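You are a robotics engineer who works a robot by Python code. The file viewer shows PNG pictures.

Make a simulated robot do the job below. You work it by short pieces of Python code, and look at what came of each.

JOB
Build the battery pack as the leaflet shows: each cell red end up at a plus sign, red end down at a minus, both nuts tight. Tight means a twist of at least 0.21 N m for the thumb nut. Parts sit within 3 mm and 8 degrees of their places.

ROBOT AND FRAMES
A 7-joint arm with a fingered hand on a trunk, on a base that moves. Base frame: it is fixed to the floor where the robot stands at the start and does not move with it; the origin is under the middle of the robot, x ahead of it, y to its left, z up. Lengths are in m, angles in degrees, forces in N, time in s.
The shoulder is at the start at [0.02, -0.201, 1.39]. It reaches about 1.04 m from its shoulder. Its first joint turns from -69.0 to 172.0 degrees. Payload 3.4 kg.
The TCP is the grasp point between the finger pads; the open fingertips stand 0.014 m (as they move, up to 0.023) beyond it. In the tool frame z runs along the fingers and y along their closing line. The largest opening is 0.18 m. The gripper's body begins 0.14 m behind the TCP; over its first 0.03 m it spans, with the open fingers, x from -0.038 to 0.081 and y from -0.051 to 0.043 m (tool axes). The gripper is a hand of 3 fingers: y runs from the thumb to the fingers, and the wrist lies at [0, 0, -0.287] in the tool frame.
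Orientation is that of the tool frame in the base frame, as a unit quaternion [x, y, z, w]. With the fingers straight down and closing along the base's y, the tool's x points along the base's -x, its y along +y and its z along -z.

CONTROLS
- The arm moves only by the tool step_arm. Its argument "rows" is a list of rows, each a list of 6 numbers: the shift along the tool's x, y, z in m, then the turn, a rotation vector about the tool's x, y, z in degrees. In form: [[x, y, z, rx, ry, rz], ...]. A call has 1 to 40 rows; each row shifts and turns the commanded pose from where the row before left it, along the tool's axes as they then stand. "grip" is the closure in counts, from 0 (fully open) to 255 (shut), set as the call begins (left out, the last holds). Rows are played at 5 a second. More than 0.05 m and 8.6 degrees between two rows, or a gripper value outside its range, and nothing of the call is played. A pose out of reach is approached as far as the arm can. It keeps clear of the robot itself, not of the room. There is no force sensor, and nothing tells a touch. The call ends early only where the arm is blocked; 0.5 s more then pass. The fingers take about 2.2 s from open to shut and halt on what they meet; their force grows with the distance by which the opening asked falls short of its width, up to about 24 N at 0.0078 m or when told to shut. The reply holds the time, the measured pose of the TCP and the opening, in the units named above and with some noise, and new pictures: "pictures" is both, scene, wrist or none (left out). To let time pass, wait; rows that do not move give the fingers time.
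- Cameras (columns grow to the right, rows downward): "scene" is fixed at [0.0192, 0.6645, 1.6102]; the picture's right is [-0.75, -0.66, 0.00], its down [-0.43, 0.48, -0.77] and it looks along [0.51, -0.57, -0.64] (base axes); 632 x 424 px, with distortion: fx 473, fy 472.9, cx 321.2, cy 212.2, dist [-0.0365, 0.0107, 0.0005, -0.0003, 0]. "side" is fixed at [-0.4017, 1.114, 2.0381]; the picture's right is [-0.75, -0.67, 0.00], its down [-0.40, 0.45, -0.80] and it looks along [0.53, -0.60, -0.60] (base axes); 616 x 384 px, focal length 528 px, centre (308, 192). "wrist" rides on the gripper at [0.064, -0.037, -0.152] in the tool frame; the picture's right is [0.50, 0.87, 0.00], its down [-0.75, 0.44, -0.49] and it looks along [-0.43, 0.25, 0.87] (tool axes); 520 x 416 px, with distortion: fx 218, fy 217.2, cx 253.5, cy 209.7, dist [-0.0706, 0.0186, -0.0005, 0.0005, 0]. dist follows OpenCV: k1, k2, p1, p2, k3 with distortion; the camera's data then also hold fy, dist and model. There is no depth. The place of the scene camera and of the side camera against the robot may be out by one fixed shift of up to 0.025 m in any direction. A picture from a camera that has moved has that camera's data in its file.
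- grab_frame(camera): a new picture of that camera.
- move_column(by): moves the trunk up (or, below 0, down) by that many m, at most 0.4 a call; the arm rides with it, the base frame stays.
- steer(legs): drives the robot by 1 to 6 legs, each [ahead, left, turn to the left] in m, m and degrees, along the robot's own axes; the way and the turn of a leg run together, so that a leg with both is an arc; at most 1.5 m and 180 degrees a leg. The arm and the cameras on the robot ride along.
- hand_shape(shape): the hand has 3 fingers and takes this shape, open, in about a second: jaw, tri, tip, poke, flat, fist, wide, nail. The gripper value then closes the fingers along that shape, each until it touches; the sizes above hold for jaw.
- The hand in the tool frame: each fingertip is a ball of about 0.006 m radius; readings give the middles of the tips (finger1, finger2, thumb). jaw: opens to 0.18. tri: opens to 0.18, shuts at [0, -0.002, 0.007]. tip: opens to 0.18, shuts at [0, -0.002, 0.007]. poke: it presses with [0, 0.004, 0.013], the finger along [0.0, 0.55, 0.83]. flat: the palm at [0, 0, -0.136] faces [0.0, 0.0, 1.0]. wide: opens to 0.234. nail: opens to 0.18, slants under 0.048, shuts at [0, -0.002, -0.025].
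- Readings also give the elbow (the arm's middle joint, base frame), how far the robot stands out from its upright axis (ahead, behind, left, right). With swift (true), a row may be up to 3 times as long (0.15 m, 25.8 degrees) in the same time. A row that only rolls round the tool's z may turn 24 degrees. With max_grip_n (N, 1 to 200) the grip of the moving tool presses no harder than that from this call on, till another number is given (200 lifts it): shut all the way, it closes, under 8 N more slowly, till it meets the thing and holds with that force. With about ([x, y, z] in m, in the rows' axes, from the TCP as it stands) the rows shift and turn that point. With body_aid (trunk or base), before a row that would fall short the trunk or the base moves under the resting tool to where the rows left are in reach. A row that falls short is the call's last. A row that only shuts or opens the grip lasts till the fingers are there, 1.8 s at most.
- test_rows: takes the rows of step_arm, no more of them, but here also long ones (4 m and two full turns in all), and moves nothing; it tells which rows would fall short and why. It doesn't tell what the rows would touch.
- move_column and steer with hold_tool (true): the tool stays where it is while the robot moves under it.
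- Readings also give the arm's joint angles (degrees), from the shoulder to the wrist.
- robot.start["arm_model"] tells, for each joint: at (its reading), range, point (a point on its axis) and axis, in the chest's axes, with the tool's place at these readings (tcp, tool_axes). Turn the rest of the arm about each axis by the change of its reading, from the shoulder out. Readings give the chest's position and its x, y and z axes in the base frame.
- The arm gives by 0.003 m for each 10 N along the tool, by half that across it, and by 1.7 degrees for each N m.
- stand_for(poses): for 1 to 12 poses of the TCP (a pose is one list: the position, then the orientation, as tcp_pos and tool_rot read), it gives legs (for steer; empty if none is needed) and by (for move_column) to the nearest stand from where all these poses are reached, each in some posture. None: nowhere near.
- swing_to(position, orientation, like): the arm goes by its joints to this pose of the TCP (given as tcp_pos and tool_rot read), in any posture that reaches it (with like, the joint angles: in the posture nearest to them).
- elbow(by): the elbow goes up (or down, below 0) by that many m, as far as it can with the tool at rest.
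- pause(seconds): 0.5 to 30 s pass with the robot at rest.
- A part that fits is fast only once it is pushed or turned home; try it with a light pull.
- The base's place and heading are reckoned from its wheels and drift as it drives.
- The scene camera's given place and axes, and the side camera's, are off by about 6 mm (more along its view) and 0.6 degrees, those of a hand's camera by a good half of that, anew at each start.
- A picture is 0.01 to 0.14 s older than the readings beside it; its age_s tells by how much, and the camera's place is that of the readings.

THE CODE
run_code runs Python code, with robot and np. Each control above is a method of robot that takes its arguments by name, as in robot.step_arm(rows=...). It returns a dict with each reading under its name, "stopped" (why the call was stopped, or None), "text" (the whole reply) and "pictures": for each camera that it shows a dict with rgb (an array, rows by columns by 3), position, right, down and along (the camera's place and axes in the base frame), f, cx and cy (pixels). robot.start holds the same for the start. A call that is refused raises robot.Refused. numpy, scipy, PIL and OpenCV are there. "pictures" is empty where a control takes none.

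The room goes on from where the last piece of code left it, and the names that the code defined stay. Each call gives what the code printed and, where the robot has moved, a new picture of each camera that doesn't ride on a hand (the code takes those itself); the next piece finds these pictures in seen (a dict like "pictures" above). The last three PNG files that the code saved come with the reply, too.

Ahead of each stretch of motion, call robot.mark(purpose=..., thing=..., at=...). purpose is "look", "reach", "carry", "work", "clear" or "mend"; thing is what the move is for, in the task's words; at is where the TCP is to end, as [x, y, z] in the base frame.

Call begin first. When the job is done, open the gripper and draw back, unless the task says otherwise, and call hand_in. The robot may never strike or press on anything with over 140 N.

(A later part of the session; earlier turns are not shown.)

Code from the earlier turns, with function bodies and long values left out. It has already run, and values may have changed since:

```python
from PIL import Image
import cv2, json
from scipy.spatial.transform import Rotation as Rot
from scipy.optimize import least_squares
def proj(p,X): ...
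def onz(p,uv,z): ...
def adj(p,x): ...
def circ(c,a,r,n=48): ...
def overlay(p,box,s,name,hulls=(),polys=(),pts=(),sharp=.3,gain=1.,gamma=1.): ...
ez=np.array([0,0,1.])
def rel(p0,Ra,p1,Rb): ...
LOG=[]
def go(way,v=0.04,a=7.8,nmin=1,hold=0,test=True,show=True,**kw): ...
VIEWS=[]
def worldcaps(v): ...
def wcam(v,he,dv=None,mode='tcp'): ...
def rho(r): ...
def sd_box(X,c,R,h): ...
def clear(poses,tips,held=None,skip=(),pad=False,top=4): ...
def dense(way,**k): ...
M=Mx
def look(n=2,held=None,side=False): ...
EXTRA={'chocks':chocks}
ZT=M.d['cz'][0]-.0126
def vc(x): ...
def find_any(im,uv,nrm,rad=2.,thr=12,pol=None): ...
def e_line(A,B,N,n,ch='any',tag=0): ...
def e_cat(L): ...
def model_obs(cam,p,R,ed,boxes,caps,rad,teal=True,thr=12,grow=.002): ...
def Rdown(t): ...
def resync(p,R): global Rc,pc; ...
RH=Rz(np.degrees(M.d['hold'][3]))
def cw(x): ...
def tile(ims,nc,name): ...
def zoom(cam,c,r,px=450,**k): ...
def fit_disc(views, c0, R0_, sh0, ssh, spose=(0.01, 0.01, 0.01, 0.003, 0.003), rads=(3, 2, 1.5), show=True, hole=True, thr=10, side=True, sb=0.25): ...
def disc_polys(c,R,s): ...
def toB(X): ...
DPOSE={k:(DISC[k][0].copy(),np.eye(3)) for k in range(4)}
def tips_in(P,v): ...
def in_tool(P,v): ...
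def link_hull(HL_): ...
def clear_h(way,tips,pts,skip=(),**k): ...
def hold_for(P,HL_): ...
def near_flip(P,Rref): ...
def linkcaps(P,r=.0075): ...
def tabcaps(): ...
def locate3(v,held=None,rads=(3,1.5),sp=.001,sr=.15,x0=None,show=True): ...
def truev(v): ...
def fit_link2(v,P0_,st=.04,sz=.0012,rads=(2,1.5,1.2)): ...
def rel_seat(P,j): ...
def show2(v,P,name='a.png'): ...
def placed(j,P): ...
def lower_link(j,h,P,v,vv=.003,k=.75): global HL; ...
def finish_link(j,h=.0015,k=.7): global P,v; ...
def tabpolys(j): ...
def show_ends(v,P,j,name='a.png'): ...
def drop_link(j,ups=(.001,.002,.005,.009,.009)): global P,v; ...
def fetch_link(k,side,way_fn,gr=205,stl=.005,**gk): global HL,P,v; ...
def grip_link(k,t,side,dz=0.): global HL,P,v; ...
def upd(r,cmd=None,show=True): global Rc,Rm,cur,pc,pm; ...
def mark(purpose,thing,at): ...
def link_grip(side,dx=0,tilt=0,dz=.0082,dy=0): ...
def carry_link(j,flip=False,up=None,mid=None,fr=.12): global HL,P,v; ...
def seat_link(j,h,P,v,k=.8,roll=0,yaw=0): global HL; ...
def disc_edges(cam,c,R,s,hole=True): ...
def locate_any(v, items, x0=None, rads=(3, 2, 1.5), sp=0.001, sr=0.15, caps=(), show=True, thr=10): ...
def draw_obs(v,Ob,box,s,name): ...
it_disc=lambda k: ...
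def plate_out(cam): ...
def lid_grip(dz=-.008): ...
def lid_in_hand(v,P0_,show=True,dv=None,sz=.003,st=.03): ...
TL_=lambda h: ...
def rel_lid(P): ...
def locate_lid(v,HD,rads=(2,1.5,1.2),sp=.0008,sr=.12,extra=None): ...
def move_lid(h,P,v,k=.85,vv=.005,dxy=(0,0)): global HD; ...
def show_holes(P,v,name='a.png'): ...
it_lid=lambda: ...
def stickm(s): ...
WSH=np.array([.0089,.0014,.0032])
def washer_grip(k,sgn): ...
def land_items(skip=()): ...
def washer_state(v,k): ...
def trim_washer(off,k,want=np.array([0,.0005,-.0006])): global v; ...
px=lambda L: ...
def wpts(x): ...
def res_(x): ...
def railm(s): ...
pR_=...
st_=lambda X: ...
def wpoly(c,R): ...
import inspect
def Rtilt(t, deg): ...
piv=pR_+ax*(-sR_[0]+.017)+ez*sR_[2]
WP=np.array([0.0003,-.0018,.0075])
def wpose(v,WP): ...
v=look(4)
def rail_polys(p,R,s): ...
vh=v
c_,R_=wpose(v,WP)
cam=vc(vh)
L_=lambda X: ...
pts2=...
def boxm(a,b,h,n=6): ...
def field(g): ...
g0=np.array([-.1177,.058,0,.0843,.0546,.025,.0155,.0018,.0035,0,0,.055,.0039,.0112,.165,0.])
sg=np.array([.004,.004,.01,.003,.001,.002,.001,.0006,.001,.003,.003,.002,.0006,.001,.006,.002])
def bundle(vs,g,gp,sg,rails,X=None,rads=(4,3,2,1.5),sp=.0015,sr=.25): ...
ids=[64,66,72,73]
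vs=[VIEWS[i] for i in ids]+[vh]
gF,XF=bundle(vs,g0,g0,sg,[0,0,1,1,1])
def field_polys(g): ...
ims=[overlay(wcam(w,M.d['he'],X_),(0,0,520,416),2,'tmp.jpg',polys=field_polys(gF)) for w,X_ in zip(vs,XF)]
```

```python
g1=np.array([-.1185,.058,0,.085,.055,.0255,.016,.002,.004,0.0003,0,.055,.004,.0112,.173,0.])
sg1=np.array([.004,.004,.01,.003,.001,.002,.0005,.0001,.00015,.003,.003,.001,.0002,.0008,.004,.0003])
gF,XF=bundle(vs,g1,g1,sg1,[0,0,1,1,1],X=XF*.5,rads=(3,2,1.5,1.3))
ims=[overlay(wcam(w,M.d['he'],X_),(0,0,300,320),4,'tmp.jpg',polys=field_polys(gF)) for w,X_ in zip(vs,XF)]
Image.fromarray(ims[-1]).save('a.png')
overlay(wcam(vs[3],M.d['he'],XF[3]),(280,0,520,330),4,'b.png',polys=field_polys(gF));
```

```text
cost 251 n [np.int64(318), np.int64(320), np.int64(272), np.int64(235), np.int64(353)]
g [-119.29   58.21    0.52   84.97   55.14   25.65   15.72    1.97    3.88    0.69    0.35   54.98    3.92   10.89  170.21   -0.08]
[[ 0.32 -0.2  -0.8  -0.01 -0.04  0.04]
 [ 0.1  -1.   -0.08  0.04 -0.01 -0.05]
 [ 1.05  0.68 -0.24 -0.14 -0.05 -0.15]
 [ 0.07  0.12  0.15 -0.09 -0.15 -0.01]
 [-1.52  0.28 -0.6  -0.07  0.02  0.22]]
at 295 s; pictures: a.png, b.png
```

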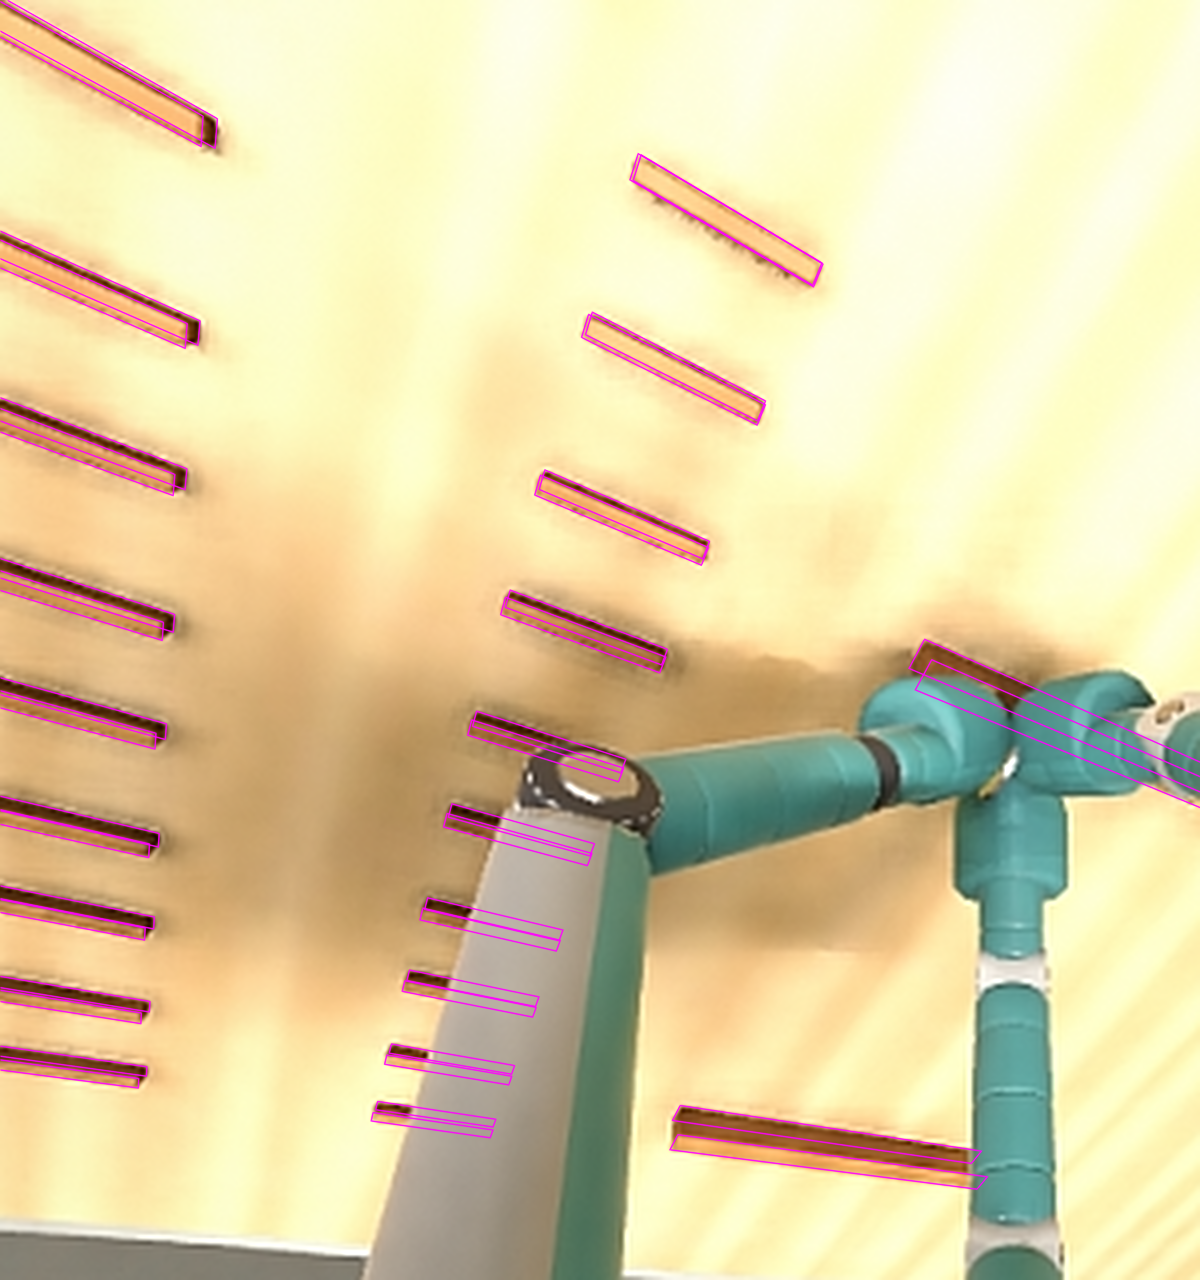

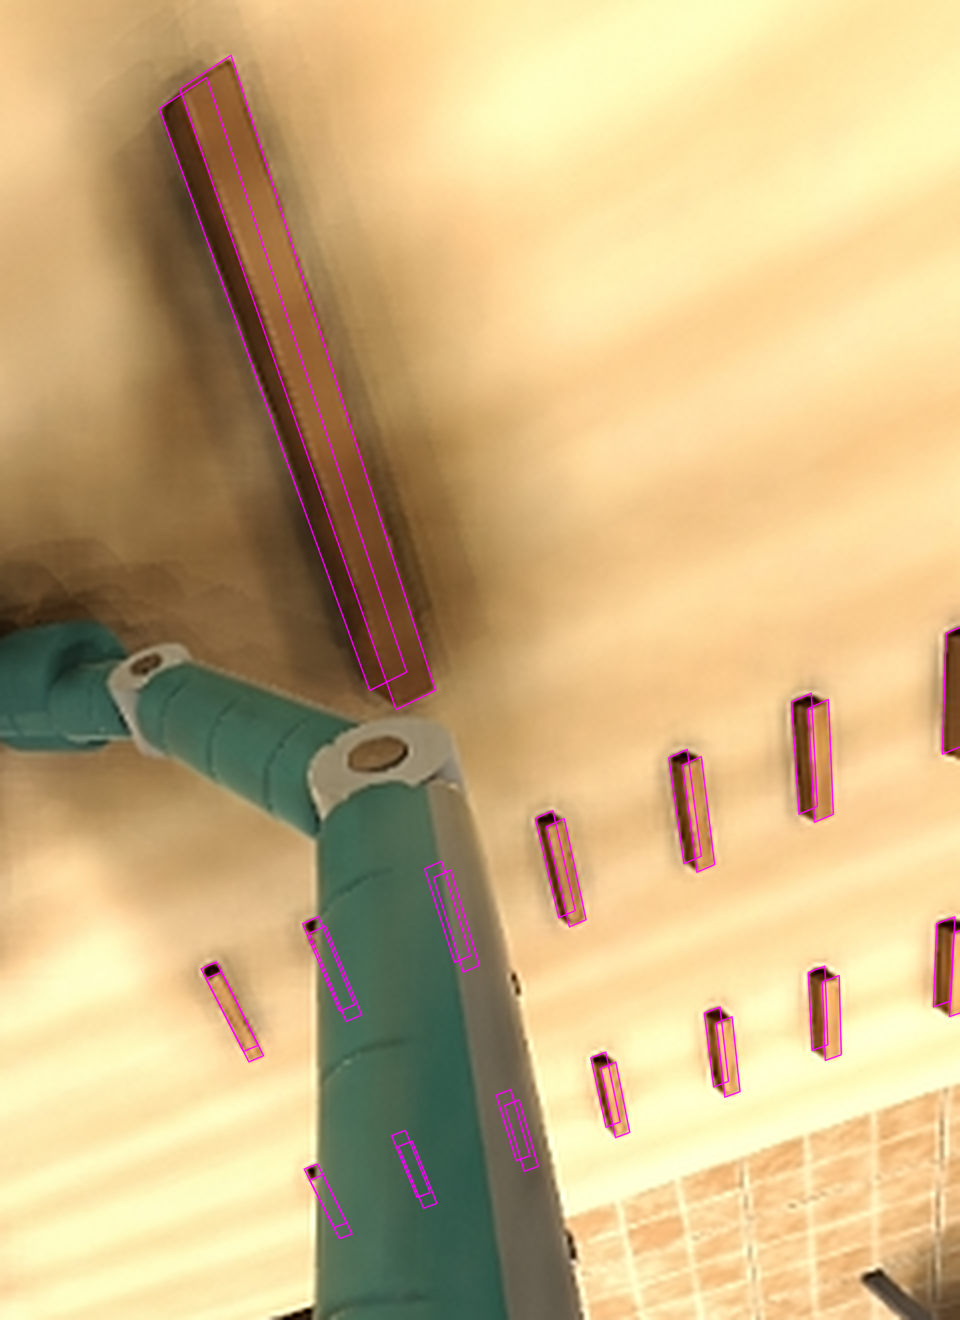

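```python
FI=field(gF); RAIL=FI[20][:2]; RSH=np.array(FI[20][2][:3])
def field_items(): return [(p,R,(lambda cam,s=s:boxm(*s)),.6) for p,R,s in FI]
v=vh; locate_any(v,field_items(),x0=XF[-1],rads=(1.5,1.3),thr=10,sp=.0015,sr=.25)
ax=RAIL[1][:,0]; Rlay=Rtilt(-ax,15)
WP=np.array([0.0003,-.002,.0077])
piv=RAIL[0]+ax*(-RSH[0]+.0165)+ez*RSH[2]
play=piv-Rlay@(WP+[0,0,.009])
REND=(RAIL[0]-ax*RSH[0]+ez*RSH[2],RAIL[1])
def edge_in_rail(v): return np.round(RAIL[1].T@(v['pt']+v['Rt']@(WP+[0,0,.009])-REND[0])*1e3,2)
print(edge_in_rail(v))
resync(v['pt'],v['Rt'])
go([(play+ez*.0008,Rlay)],v=.006)
v=look(4); locate_any(v,field_items(),x0=XF[-1]*.5,rads=(2,1.5,1.3),thr=10,sp=.0015,sr=.25)
print('edge',edge_in_rail(v),'tips',tips_in(REND,truev(v)),v['tips'])
cam=vc(v); c_,R_=wpose(v,WP)
tile([zoom(cam,c_,.03,700),zoom(cam,c_,.03,700,polys=wpoly(c_,R_)+rail_polys(*RAIL,RSH))],2,'a.png')
s=adj(v['s'],M.d['sc'])
tile([zoom(s,c_,.04,700),zoom(s,c_,.04,700,polys=wpoly(c_,R_)+rail_polys(*RAIL,RSH))],2,'b.png')
```

```text
loc n [22, 22, 22, 23, 12, 9, 9, 6, 6, 6, 12, 16, 16, 16, 16, 16, 16, 17, 17, 5, 69] cost 34 dv [-1.5  0.3 -0.6] [-0.09  0.01  0.23] sd [0.1  0.09 0.21] true-cmd [0.1 0.7 0.3]
[16.31  0.13 18.1 ]
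t 296.3 stop None tcp [ 0.6413 -0.0534  0.9021] err mm [ 0.1 -0.9  1.3] deg [-0.03  0.03 -0.07] open 0.0003 q [24.3, 89.3, -59.9, 112.1, 60.3, -47.1, 49.8]
loc n [22, 22, 22, 22, 9, 9, 7, 6, 6, 6, 8, 11, 11, 11, 11, 13, 13, 13, 13, 13, 66] cost 35 dv [-1.2  0.1 -1.2] [-0.12  0.07  0.2 ] sd [0.09 0.08 0.19] true-cmd [-1.1 -0.8  0.2]
edge [15.28 -0.77  0.96] tips [[16.5  4.3 11.1]
 [16.3 -6.  11.2]
 [ 7.4 -1.5  8.5]] [[ 0.0053  0.0018  0.0072]
 [-0.005   0.0016  0.0071]
 [-0.0004 -0.0077  0.0074]]
at 296 s; pictures: scene, side, a.png, b.png
```

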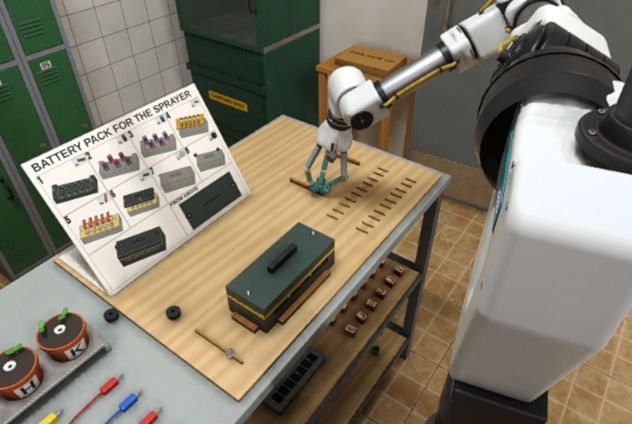

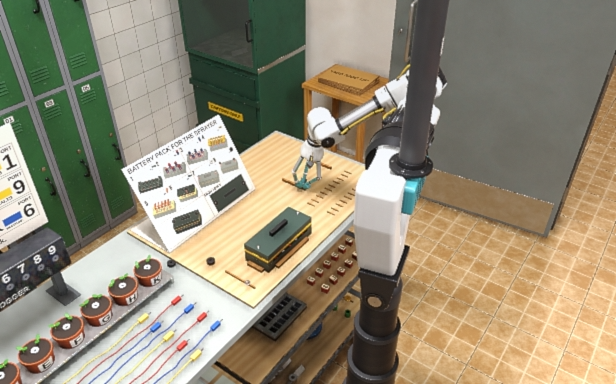

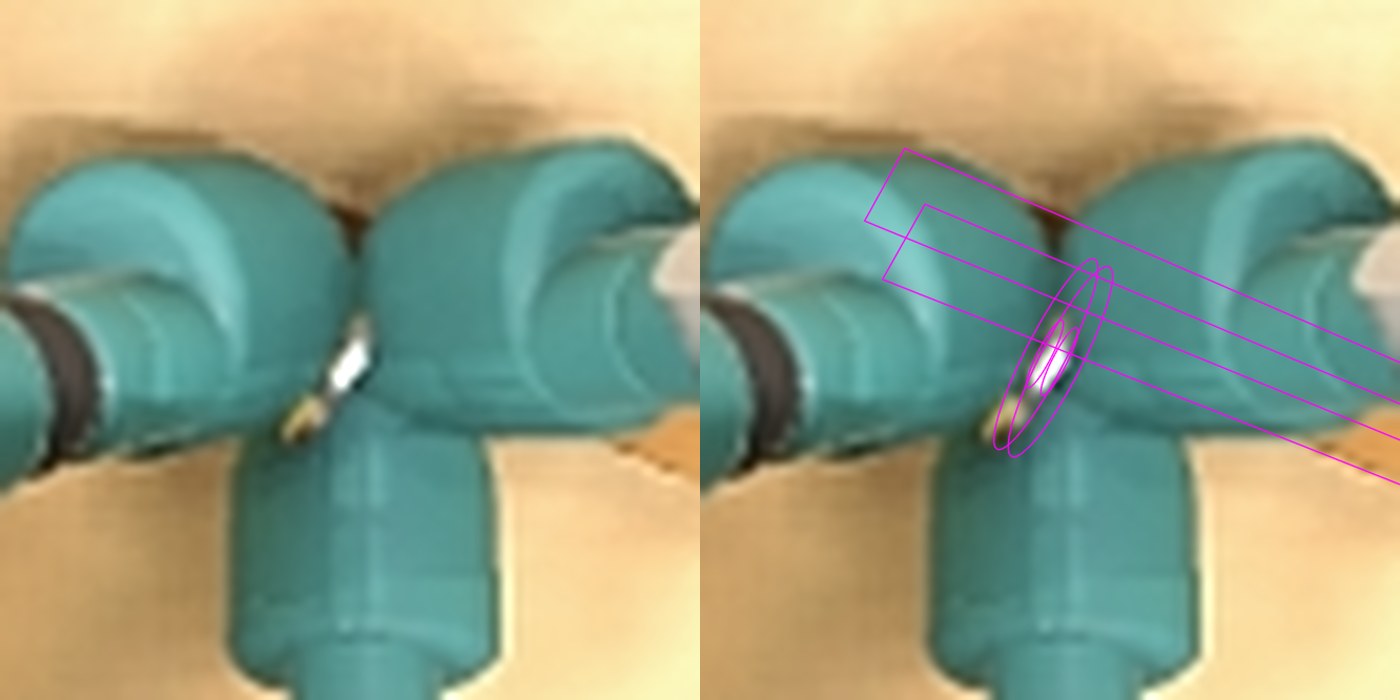

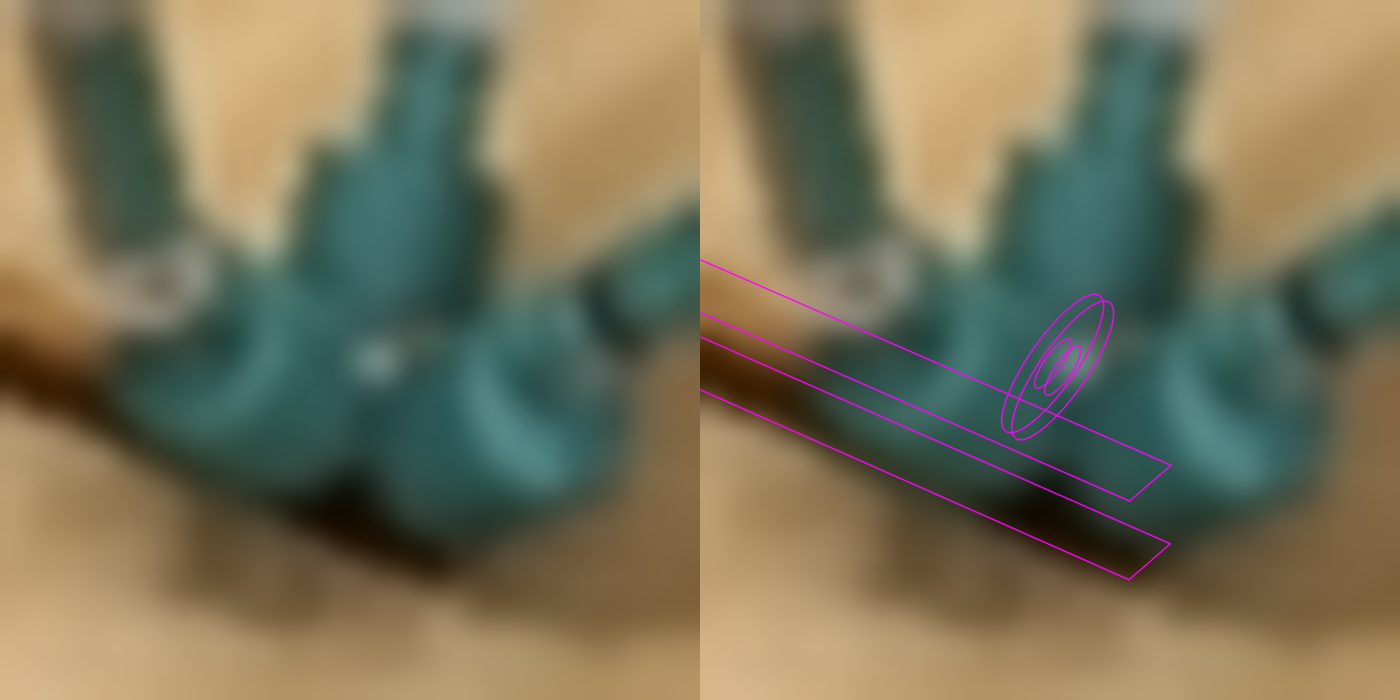

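```python
cam=vc(v); c0=v['pt']+v['Rt']@WP
def wp2(c,rx=0,rz=0):
    return v['pt']+v['Rt']@np.array(c)*1e-3, v['Rt']@Rot.from_rotvec(np.radians([rx,0,rz])).as_matrix()@np.array([[1,0,0],[0,0,1],[0,-1,0.]])
cands=[((0,-3.2,7.4),0,0),((0,-3.2,8.5),0,0),((0,-3.0,7.4),-8,0),((0,-2.,10.5),0,0),((0,-3.2,7.4),0,6)]
tile([zoom(cam,c0,.014,460)]+[zoom(cam,c0,.014,460,polys=wpoly(*wp2(*q))[::2]) for q in cands],3,'a.png')
# earlier pinch pictures for comparison
tile([zoom(cw(w),(w['pt'] if 'pt' in w else w['p'])+w['R']@WP,.014,460,gamma=.8) for w in VIEWS[-4:]],4,'b.png')
```

```text
at 296 s; pictures: a.png, b.png
```

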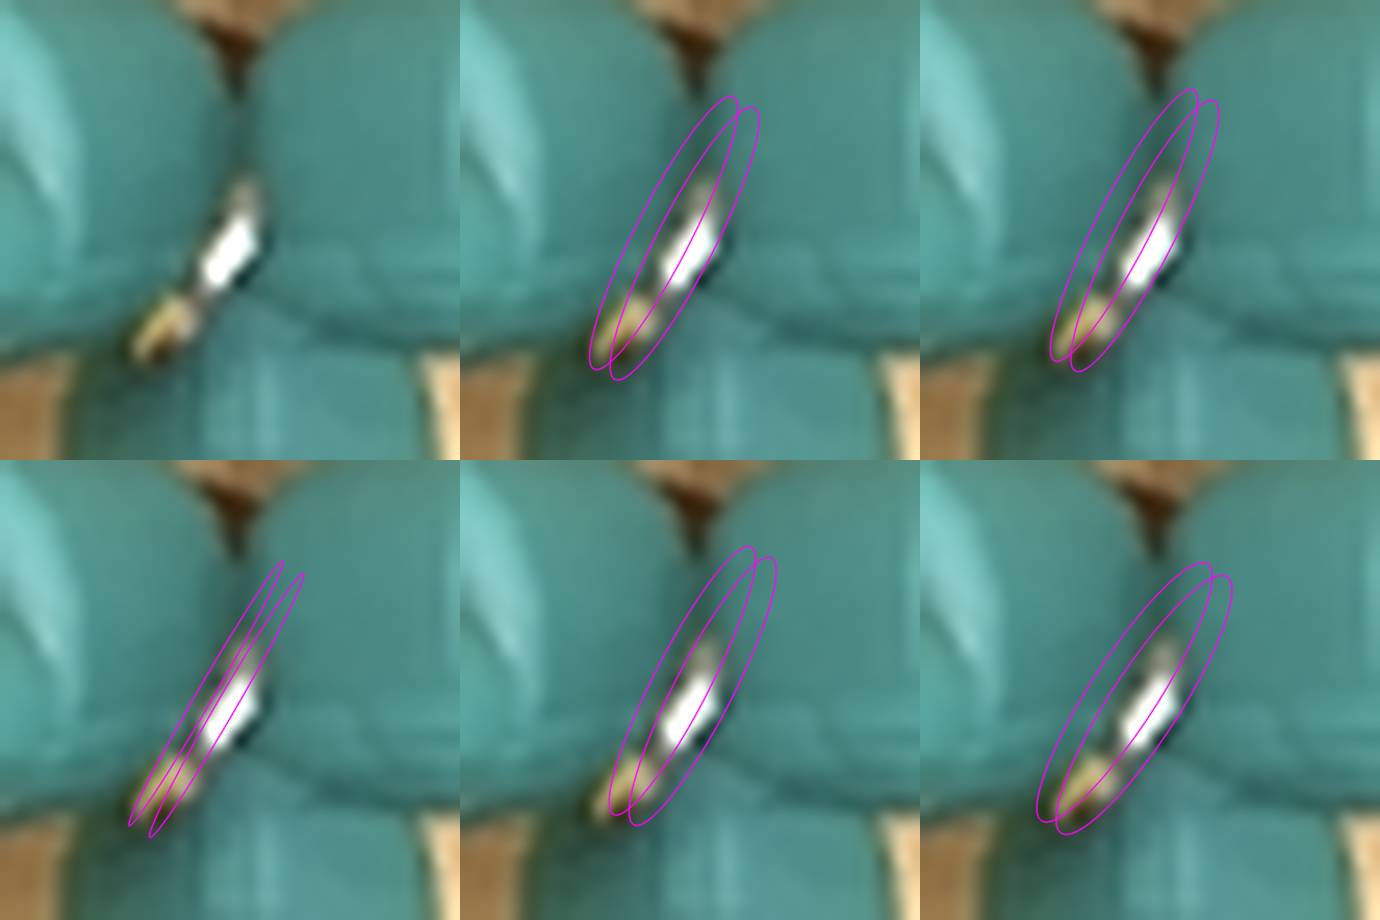

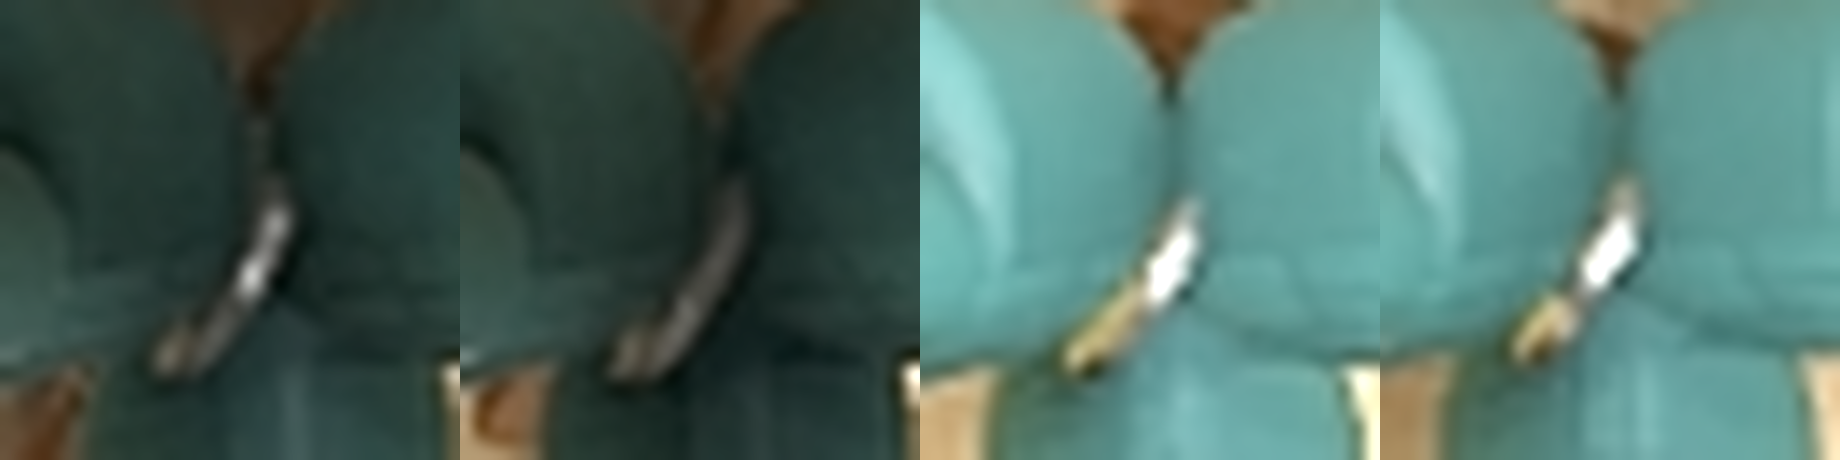

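```python
WP=np.array([0,-.0032,.008])
e=edge_in_rail(v); print(e)
resync(v['pt'],v['Rt'])
d=RAIL[1]@((np.array([17.,0,.4])-e)*1e-3*[.9,.9,1])
go([(pc+d,Rc)],v=.003)
v=look(4); locate_any(v,field_items(),x0=v0dv if False else VIEWS[-2]['dv']*.7,rads=(2,1.5,1.3),thr=10,sp=.0015,sr=.25)
print('edge',edge_in_rail(v),'tips',tips_in(REND,truev(v)),v['tips'])
cam=vc(v); c_,R_=wpose(v,WP)
tile([zoom(cam,c_,.02,600),zoom(cam,c_,.02,600,polys=wpoly(c_,R_)+rail_polys(*RAIL,RSH))],2,'a.png')
```

```text
[14.19 -1.07  0.37]
t 296.9 stop None tcp [ 0.6411 -0.0526  0.9007] err mm [-1.4 -0.5 -0.3] deg [ 0.12 -0.07 -0.2 ] open 0.0003 q [24.4, 89.0, -59.7, 111.8, 60.4, -47.5, 49.6]
loc n [22, 22, 22, 23, 9, 9, 9, 9, 6, 6, 7, 10, 10, 10, 10, 11, 11, 11, 13, 14, 65] cost 35 dv [ 0.6  0.2 -0.3] [-0.15  0.01  0.19] sd [0.09 0.08 0.18] true-cmd [-0.8 -0.3 -0.6]
edge [15.88 -0.39 -0.17] tips [[18.2  5.  10.6]
 [18.  -5.3 10.6]
 [ 9.1 -0.8  7.9]] [[ 0.0053  0.0018  0.0072]
 [-0.005   0.0016  0.0071]
 [-0.0004 -0.0077  0.0074]]
at 297 s; pictures: scene, side, a.png
```

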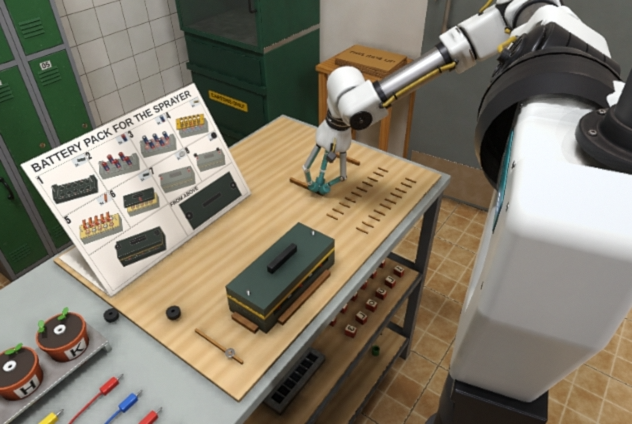

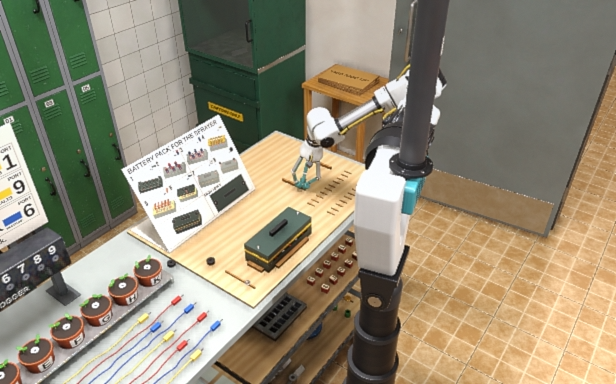

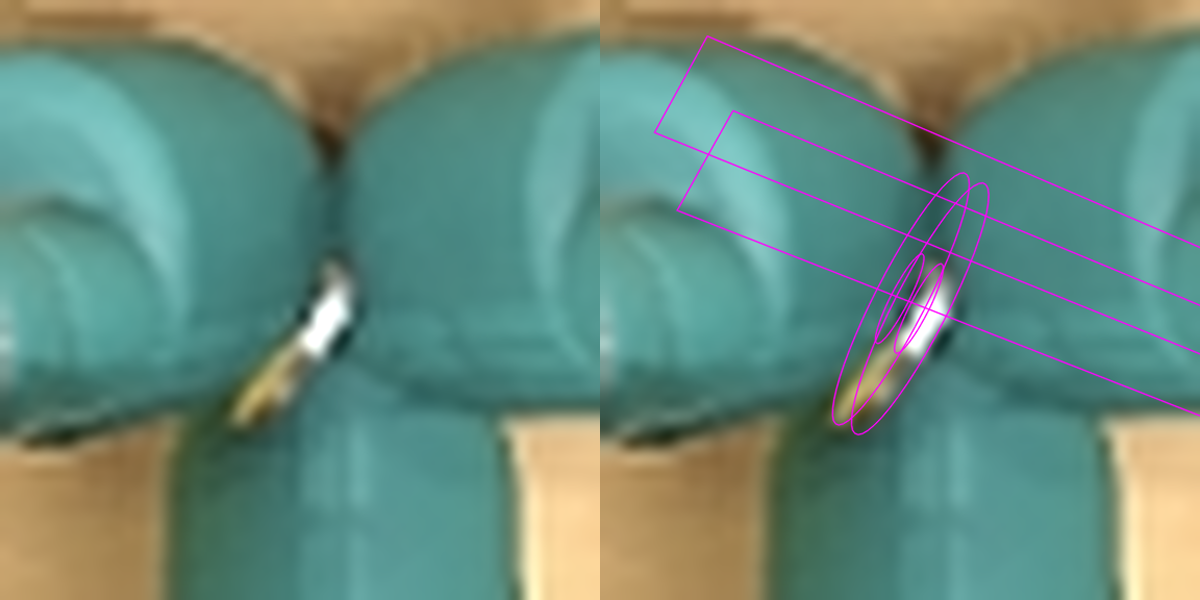

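```python
resync(v['pt'],v['Rt'])
mark('mend','washer',pc+ez*.0015)
rows=[rel(pc,Rc,pc+ez*d,Rc) for d in (.0005,.001,0,0)]
r=upd(robot.step_arm(rows=rows,grip=196),(pc+ez*.0015,Rc))
v=look(4); locate_any(v,field_items(),x0=VIEWS[-2]['dv']*.7,rads=(2,1.5,1.3),thr=10,sp=.0015,sr=.25)
print('tips',tips_in(REND,truev(v)))
cam=vc(v); c0=REND[0]+ax*.007+ez*.0015
tile([zoom(cam,c0,.04,700),zoom(cam,c0,.04,700,polys=disc_polys(c0,np.eye(3),WSH)+rail_polys(*RAIL,RSH))],2,'a.png')
```

```text
t 299.3 stop None tcp [ 0.6432 -0.0518  0.9025] err mm [1.5 0.6 0.6] deg [ 0.14 -0.02 -0.11] open 0.0423 q [24.5, 89.0, -59.6, 111.8, 60.5, -47.6, 49.5]
loc n [22, 22, 23, 13, 7, 10, 10, 10, 10, 10, 10, 11, 11, 64, 69] cost 35 dv [-0.  -0.4 -1.2] [-0.12 -0.01  0.1 ] sd [0.09 0.07 0.18] true-cmd [ 1.4  0.3 -0.6]
tips [[ 30.9  23.4  15.3]
 [ 32.3 -24.3  14.5]
 [ -8.9  -0.5   4.8]]
at 299 s; pictures: scene, side, a.png
```

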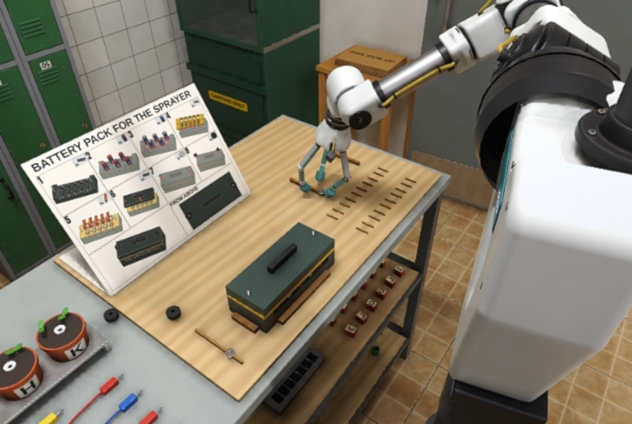

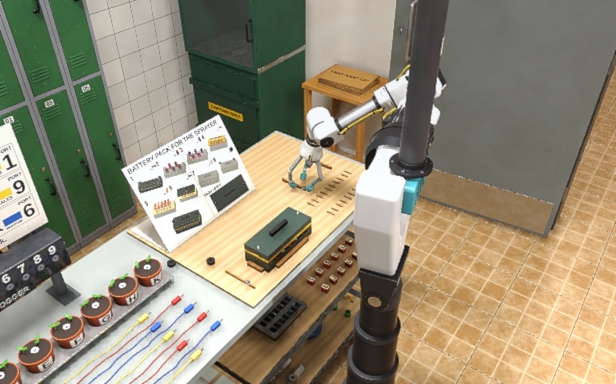

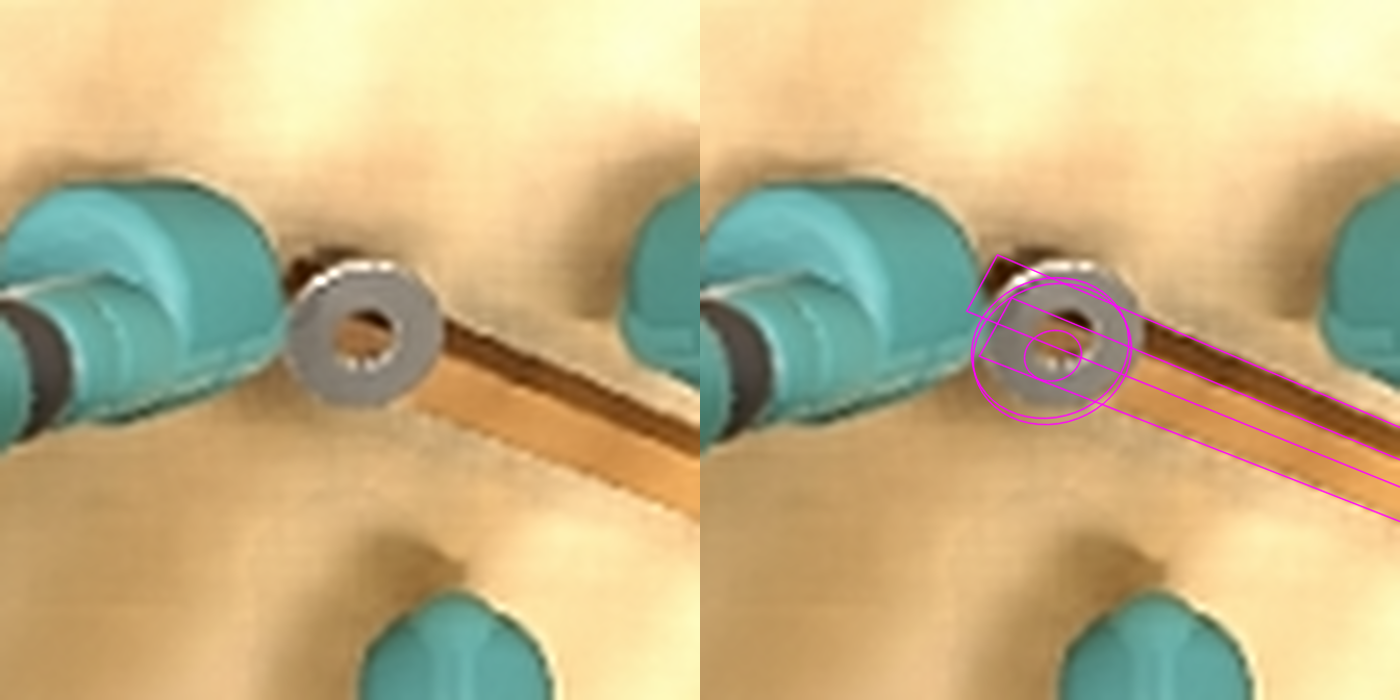

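```python
c1=c0+RAIL[1]@[.0008,.0024,0]
cW,RW,sW=fit_disc([(vc(v),worldcaps(truev(v)))],c1,np.eye(3),WSH,np.array([.0002,.0002,.0003]),spose=(.003,.003,.0002,.05,.05),rads=(2,1.5,1.2))
print(np.round(RAIL[1].T@(cW-REND[0])*1e3,2),WSH)
cam=vc(v)
tile([zoom(cam,cW,.018,700),zoom(cam,cW,.018,700,polys=disc_polys(cW,RW,sW)+rail_polys(*RAIL,RSH))],2,'a.png')
# the record of the failed first grip
for l in LOG[-22:-6]: print(l['time'],l['tcp_pos'],l['opening'],l['fingertips'])
```

```text
n [35] cost 10 c [ 0.634  -0.0504  0.8848] tilt [-0.8 -0.6] shape [8.93 1.25 3.22] sd [ 0.13  0.12  0.2  33.7  31.55  0.15  0.19  0.19] b [ 0.06 -0.01]
[7.1  2.46 1.5 ] [0.0089 0.0014 0.0032]
261.4 [0.8412, -0.1253, 0.8922] 0.1481 [[0.0692, 0.0399, 0.0088], [-0.0678, 0.039, 0.0078], [0.0001, -0.0798, 0.0063]]
263.4 [0.8399, -0.1239, 0.8916] 0.1181 [[0.0532, 0.0341, 0.0076], [-0.0521, 0.0333, 0.0078], [-0.0003, -0.0694, 0.0067]]
269.3 [0.4724, 0.2224, 0.978] 0.1187 [[0.0534, 0.032, 0.0084], [-0.0522, 0.0323, 0.0078], [-0.0004, -0.0707, 0.0072]]
270.7 [0.4691, 0.2204, 0.959] 0.1187 [[0.0534, 0.032, 0.0084], [-0.0522, 0.0323, 0.0078], [-0.0004, -0.0707, 0.0072]]
272.0 [0.4698, 0.2218, 0.9455] 0.1187 [[0.0534, 0.032, 0.0084], [-0.0522, 0.0323, 0.0078], [-0.0004, -0.0707, 0.0072]]
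272.7 [0.4706, 0.2211, 0.9417] 0.1187 [[0.0534, 0.032, 0.0084], [-0.0522, 0.0323, 0.0078], [-0.0004, -0.0707, 0.0072]]
275.2 [0.4687, 0.2212, 0.9851] 0.1439 [[0.0665, 0.0385, 0.0079], [-0.0681, 0.0388, 0.0071], [-0.0003, -0.0779, 0.0083]]
278.6 [0.4693, 0.222, 0.9836] 0.1439 [[0.0665, 0.0385, 0.0079], [-0.0681, 0.0388, 0.0071], [-0.0003, -0.0779, 0.0083]]
278.6 [0.4693, 0.222, 0.9836] 0.1439 [[0.0665, 0.0385, 0.0079], [-0.0681, 0.0388, 0.0071], [-0.0003, -0.0779, 0.0083]]
282.3 [0.5105, 0.4123, 0.9073] 0.0297 [[0.0182, 0.0111, 0.0068], [-0.0181, 0.0109, 0.0071], [0.0004, -0.0222, 0.0073]]
283.5 [0.5073, 0.4142, 0.8886] 0.0297 [[0.0182, 0.0111, 0.0068], [-0.0181, 0.0109, 0.0071], [0.0004, -0.0222, 0.0073]]
284.2 [0.5061, 0.413, 0.8877] 0.0297 [[0.0182, 0.0111, 0.0068], [-0.0181, 0.0109, 0.0071], [0.0004, -0.0222, 0.0073]]
285.7 [0.5086, 0.4141, 0.8899] 0.011 [[0.0058, 0.004, 0.005], [-0.005, 0.0036, 0.0052], [0.0004, -0.0083, 0.0058]]
287.4 [0.5075, 0.4128, 0.9032] 0.0093 [[0.0101, 0.0049, 0.0063], [-0.0104, 0.0065, 0.0086], [0.0005, -0.012, 0.007]]
288.4 [0.5067, 0.4123, 0.9002] 0.0093 [[0.0101, 0.0049, 0.0063], [-0.0104, 0.0065, 0.0086], [0.0005, -0.012, 0.007]]
289.2 [0.5049, 0.4129, 0.8976] 0.0093 [[0.0101, 0.0049, 0.0063], [-0.0104, 0.0065, 0.0086], [0.0005, -0.012, 0.007]]
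at 299 s; pictures: a.png
```

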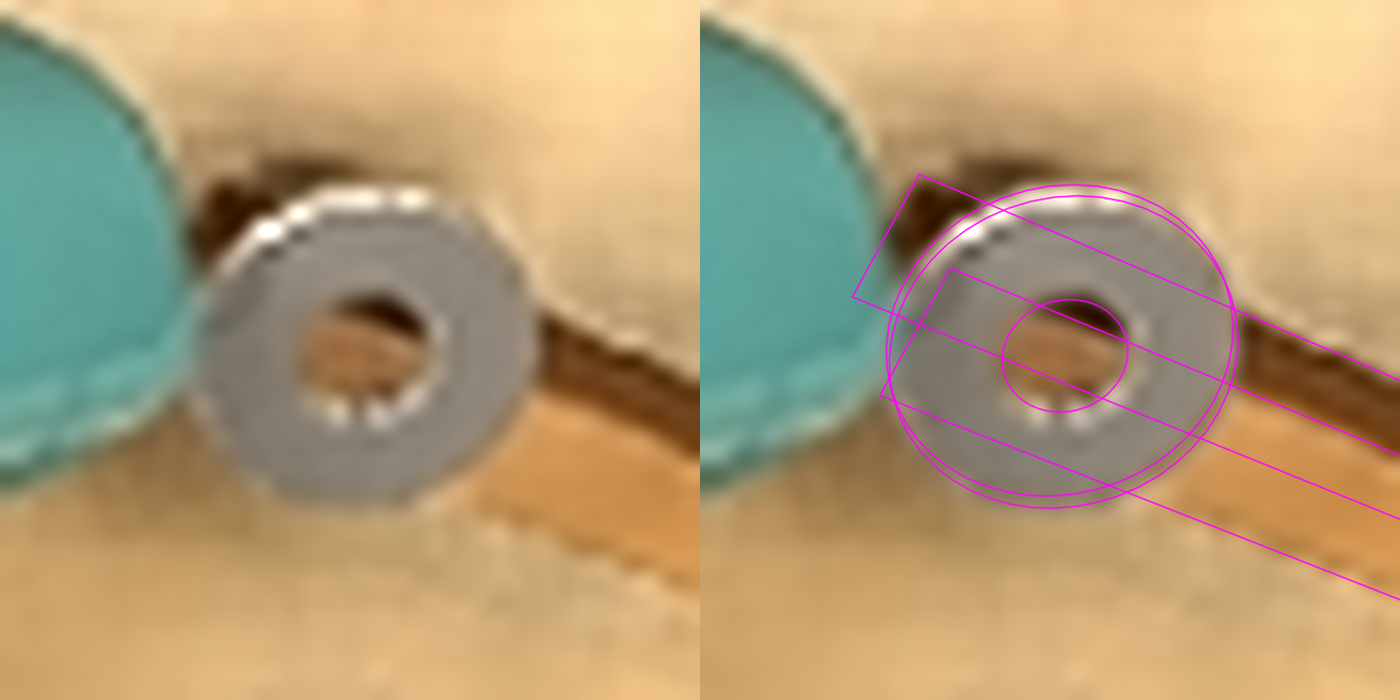

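```python
GC=np.array([0,-.0006,.0069])
Rg0=Rdown(Rot.from_rotvec(-ez*np.radians(10)).apply(-ax))
gcw=REND[0]+RAIL[1]@np.array([.0064,.0018,-.001])
pg0=gcw-Rg0@GC
resync(v['pt'],v['Rt'])
EXTRA['rail']=lambda X:sd_box(X,RAIL[0]+ez*RSH[2]/2,RAIL[1],np.array([RSH[0],RSH[1],RSH[2]/2]))
DPOSE[0]=(cW,np.eye(3))
way=[(pg0+ez*.0008,Rg0)]
print(clear(dense(way,v=.004,a=4),v['tips']))
mark('mend','washer',pg0)
go(way,v=.004,a=4)
def gc_in(v,P): return np.round(P[1].T@(v['pt']+v['Rt']@GC-P[0])*1e3,2)
def rail_look(x0=None):
    global v
    v=look(4); locate_any(v,field_items(),x0=x0,rads=(2.5,2,1.5,1.3),thr=10,sp=.0015,sr=.25)
    print('grip centre',gc_in(v,REND),'tips',tips_in(REND,truev(v)).tolist())
rail_look()
cW,RW,sW=fit_disc([(vc(v),worldcaps(truev(v)))],cW,np.eye(3),WSH,np.array([.0002,.0002,.0003]),spose=(.003,.003,.0002,.05,.05),rads=(2,1.5,1.2))
print(np.round(RAIL[1].T@(cW-REND[0])*1e3,2))
cam=vc(v)
tile([zoom(cam,cW,.04,700),zoom(cam,cW,.04,700,polys=disc_polys(cW,RW,sW)+rail_polys(*RAIL,RSH))],2,'a.png')
```

```text
[('washer0', np.float64(2.1), 0), ('board', np.float64(3.8), 14), ('rail', np.float64(4.3), 0), ('table', np.float64(15.8), 14)]
t 300.8 stop None tcp [ 0.6324 -0.0514  0.892 ] err mm [-1.6 -0.3  2. ] deg [ 0.16 -0.01 -0.25] open 0.0423 q [33.5, 79.8, -58.2, 101.1, 76.0, -68.0, 45.6]
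loc n [24, 24, 13, 18, 18, 16, 13, 10, 8, 24, 24, 24, 24, 24, 24, 19, 17, 13, 11, 67, 51] cost 48 dv [ 0.7  0.2 -1.8] [ 0.08 -0.09  0.24] sd [0.09 0.07 0.15] true-cmd [-0.9 -0.1  0.2]
grip centre [5.54 1.81 0.02] tips [[23.7, 22.6, 0.7], [16.4, -24.6, -0.8], [-21.0, 6.3, 0.6]]
n [33] cost 8 c [ 0.6339 -0.0504  0.8848] tilt [-0.2 -0.9] shape [8.98 1.39 3.41] sd [ 0.09  0.13  0.2  41.57 39.72  0.15  0.19  0.18] b [0.08 0.13]
[6.98 2.43 1.51]
at 301 s; pictures: scene, side, a.png
```

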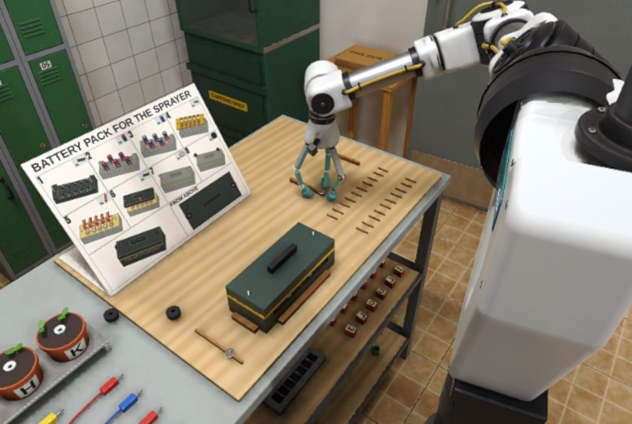

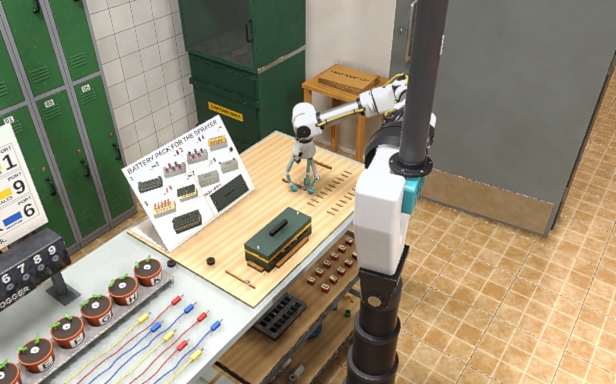

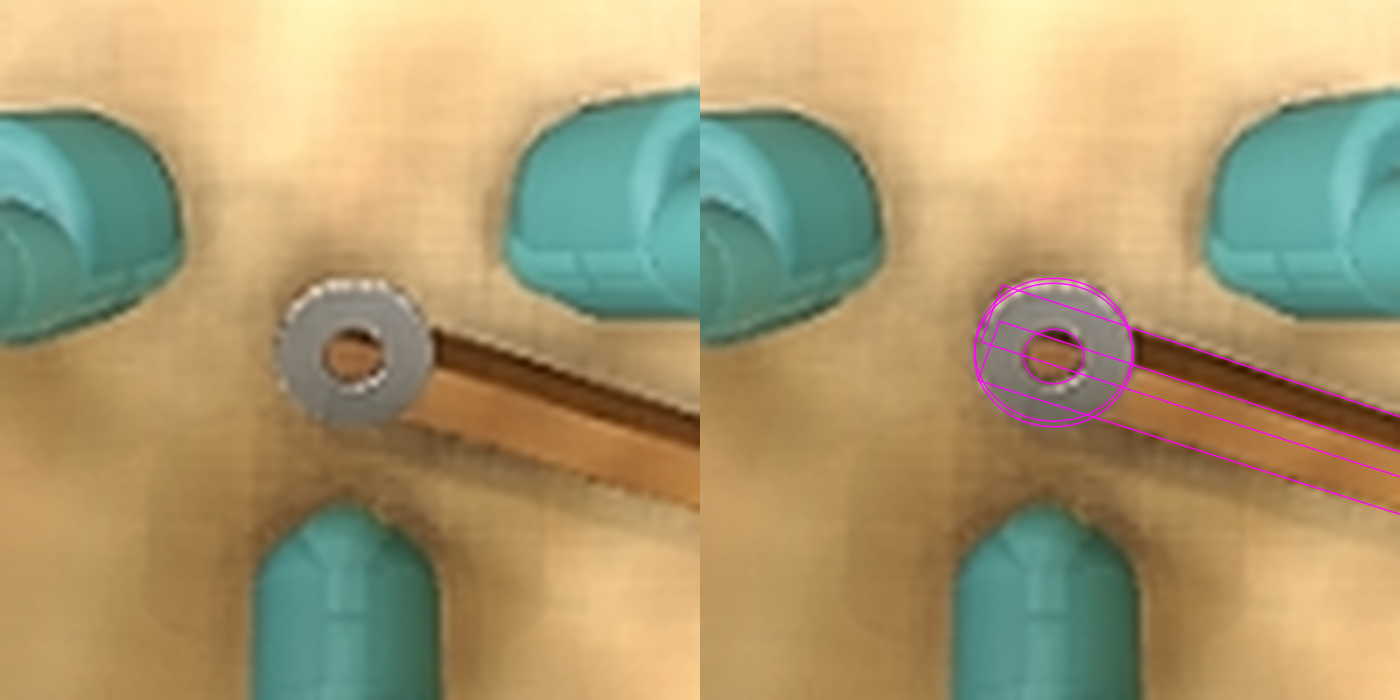

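```python
resync(v['pt'],v['Rt'])
d=RAIL[1]@((np.array([6.5,2.0,-1.2])-gc_in(v,REND))*1e-3*[.9,.9,1])
go([(pc+d,Rc)],v=.003,hold=1,grip=223,max_grip_n=1.5)
rail_look(VIEWS[-1]['dv']*.5)
cW,RW,sW=fit_disc([(vc(v),worldcaps(truev(v)))],cW,np.eye(3),WSH,np.array([.0002,.0002,.0003]),spose=(.003,.003,.0002,.05,.05),rads=(2,1.5,1.2))
print(np.round(RAIL[1].T@(cW-REND[0])*1e3,2),v['tips'])
cam=vc(v)
def tip_polys(v,r=.006):
    cam=vc(v); T_=v['pt']+v['tips']@v['Rt'].T
    return [circ(t,(t-cam['position'])/np.linalg.norm(t-cam['position']),r) for t in T_]
tile([zoom(cam,cW,.03,700),zoom(cam,cW,.03,700,polys=disc_polys(cW,RW,sW)+rail_polys(*RAIL,RSH)+tip_polys(v))],2,'a.png')
```

```text
t 301.9 stop None tcp [ 0.6334 -0.0516  0.8906] err mm [-0.5 -0.6  1.6] deg [-0.07  0.25 -0.24] open 0.0231 q [33.5, 79.6, -58.2, 100.9, 75.8, -68.1, 45.6]
loc n [24, 24, 23, 11, 10, 8, 7, 24, 24, 24, 24, 24, 24, 24, 24, 24, 18, 49, 51] cost 46 dv [ 0.4  0.7 -1.4] [-0.03 -0.08  0.21] sd [0.09 0.07 0.16] true-cmd [-0.1  0.1  0.2]
grip centre [ 6.26  2.04 -1.04] tips [[16.8, 15.1, -0.6], [12.2, -14.1, -0.9], [-9.5, 4.2, -1.4]]
n [31] cost 3 c [ 0.6339 -0.0504  0.8848] tilt [-0.   0.8] shape [8.91 1.38 3.31] sd [ 0.09  0.12  0.2  37.08 37.69  0.15  0.19  0.18] b [0.03 0.05]
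[7.03 2.43 1.51] [[ 0.0147  0.0075  0.0065]
 [-0.0148  0.0081  0.0067]
 [-0.0006 -0.0165  0.0073]]
at 302 s; pictures: scene, side, a.png
```

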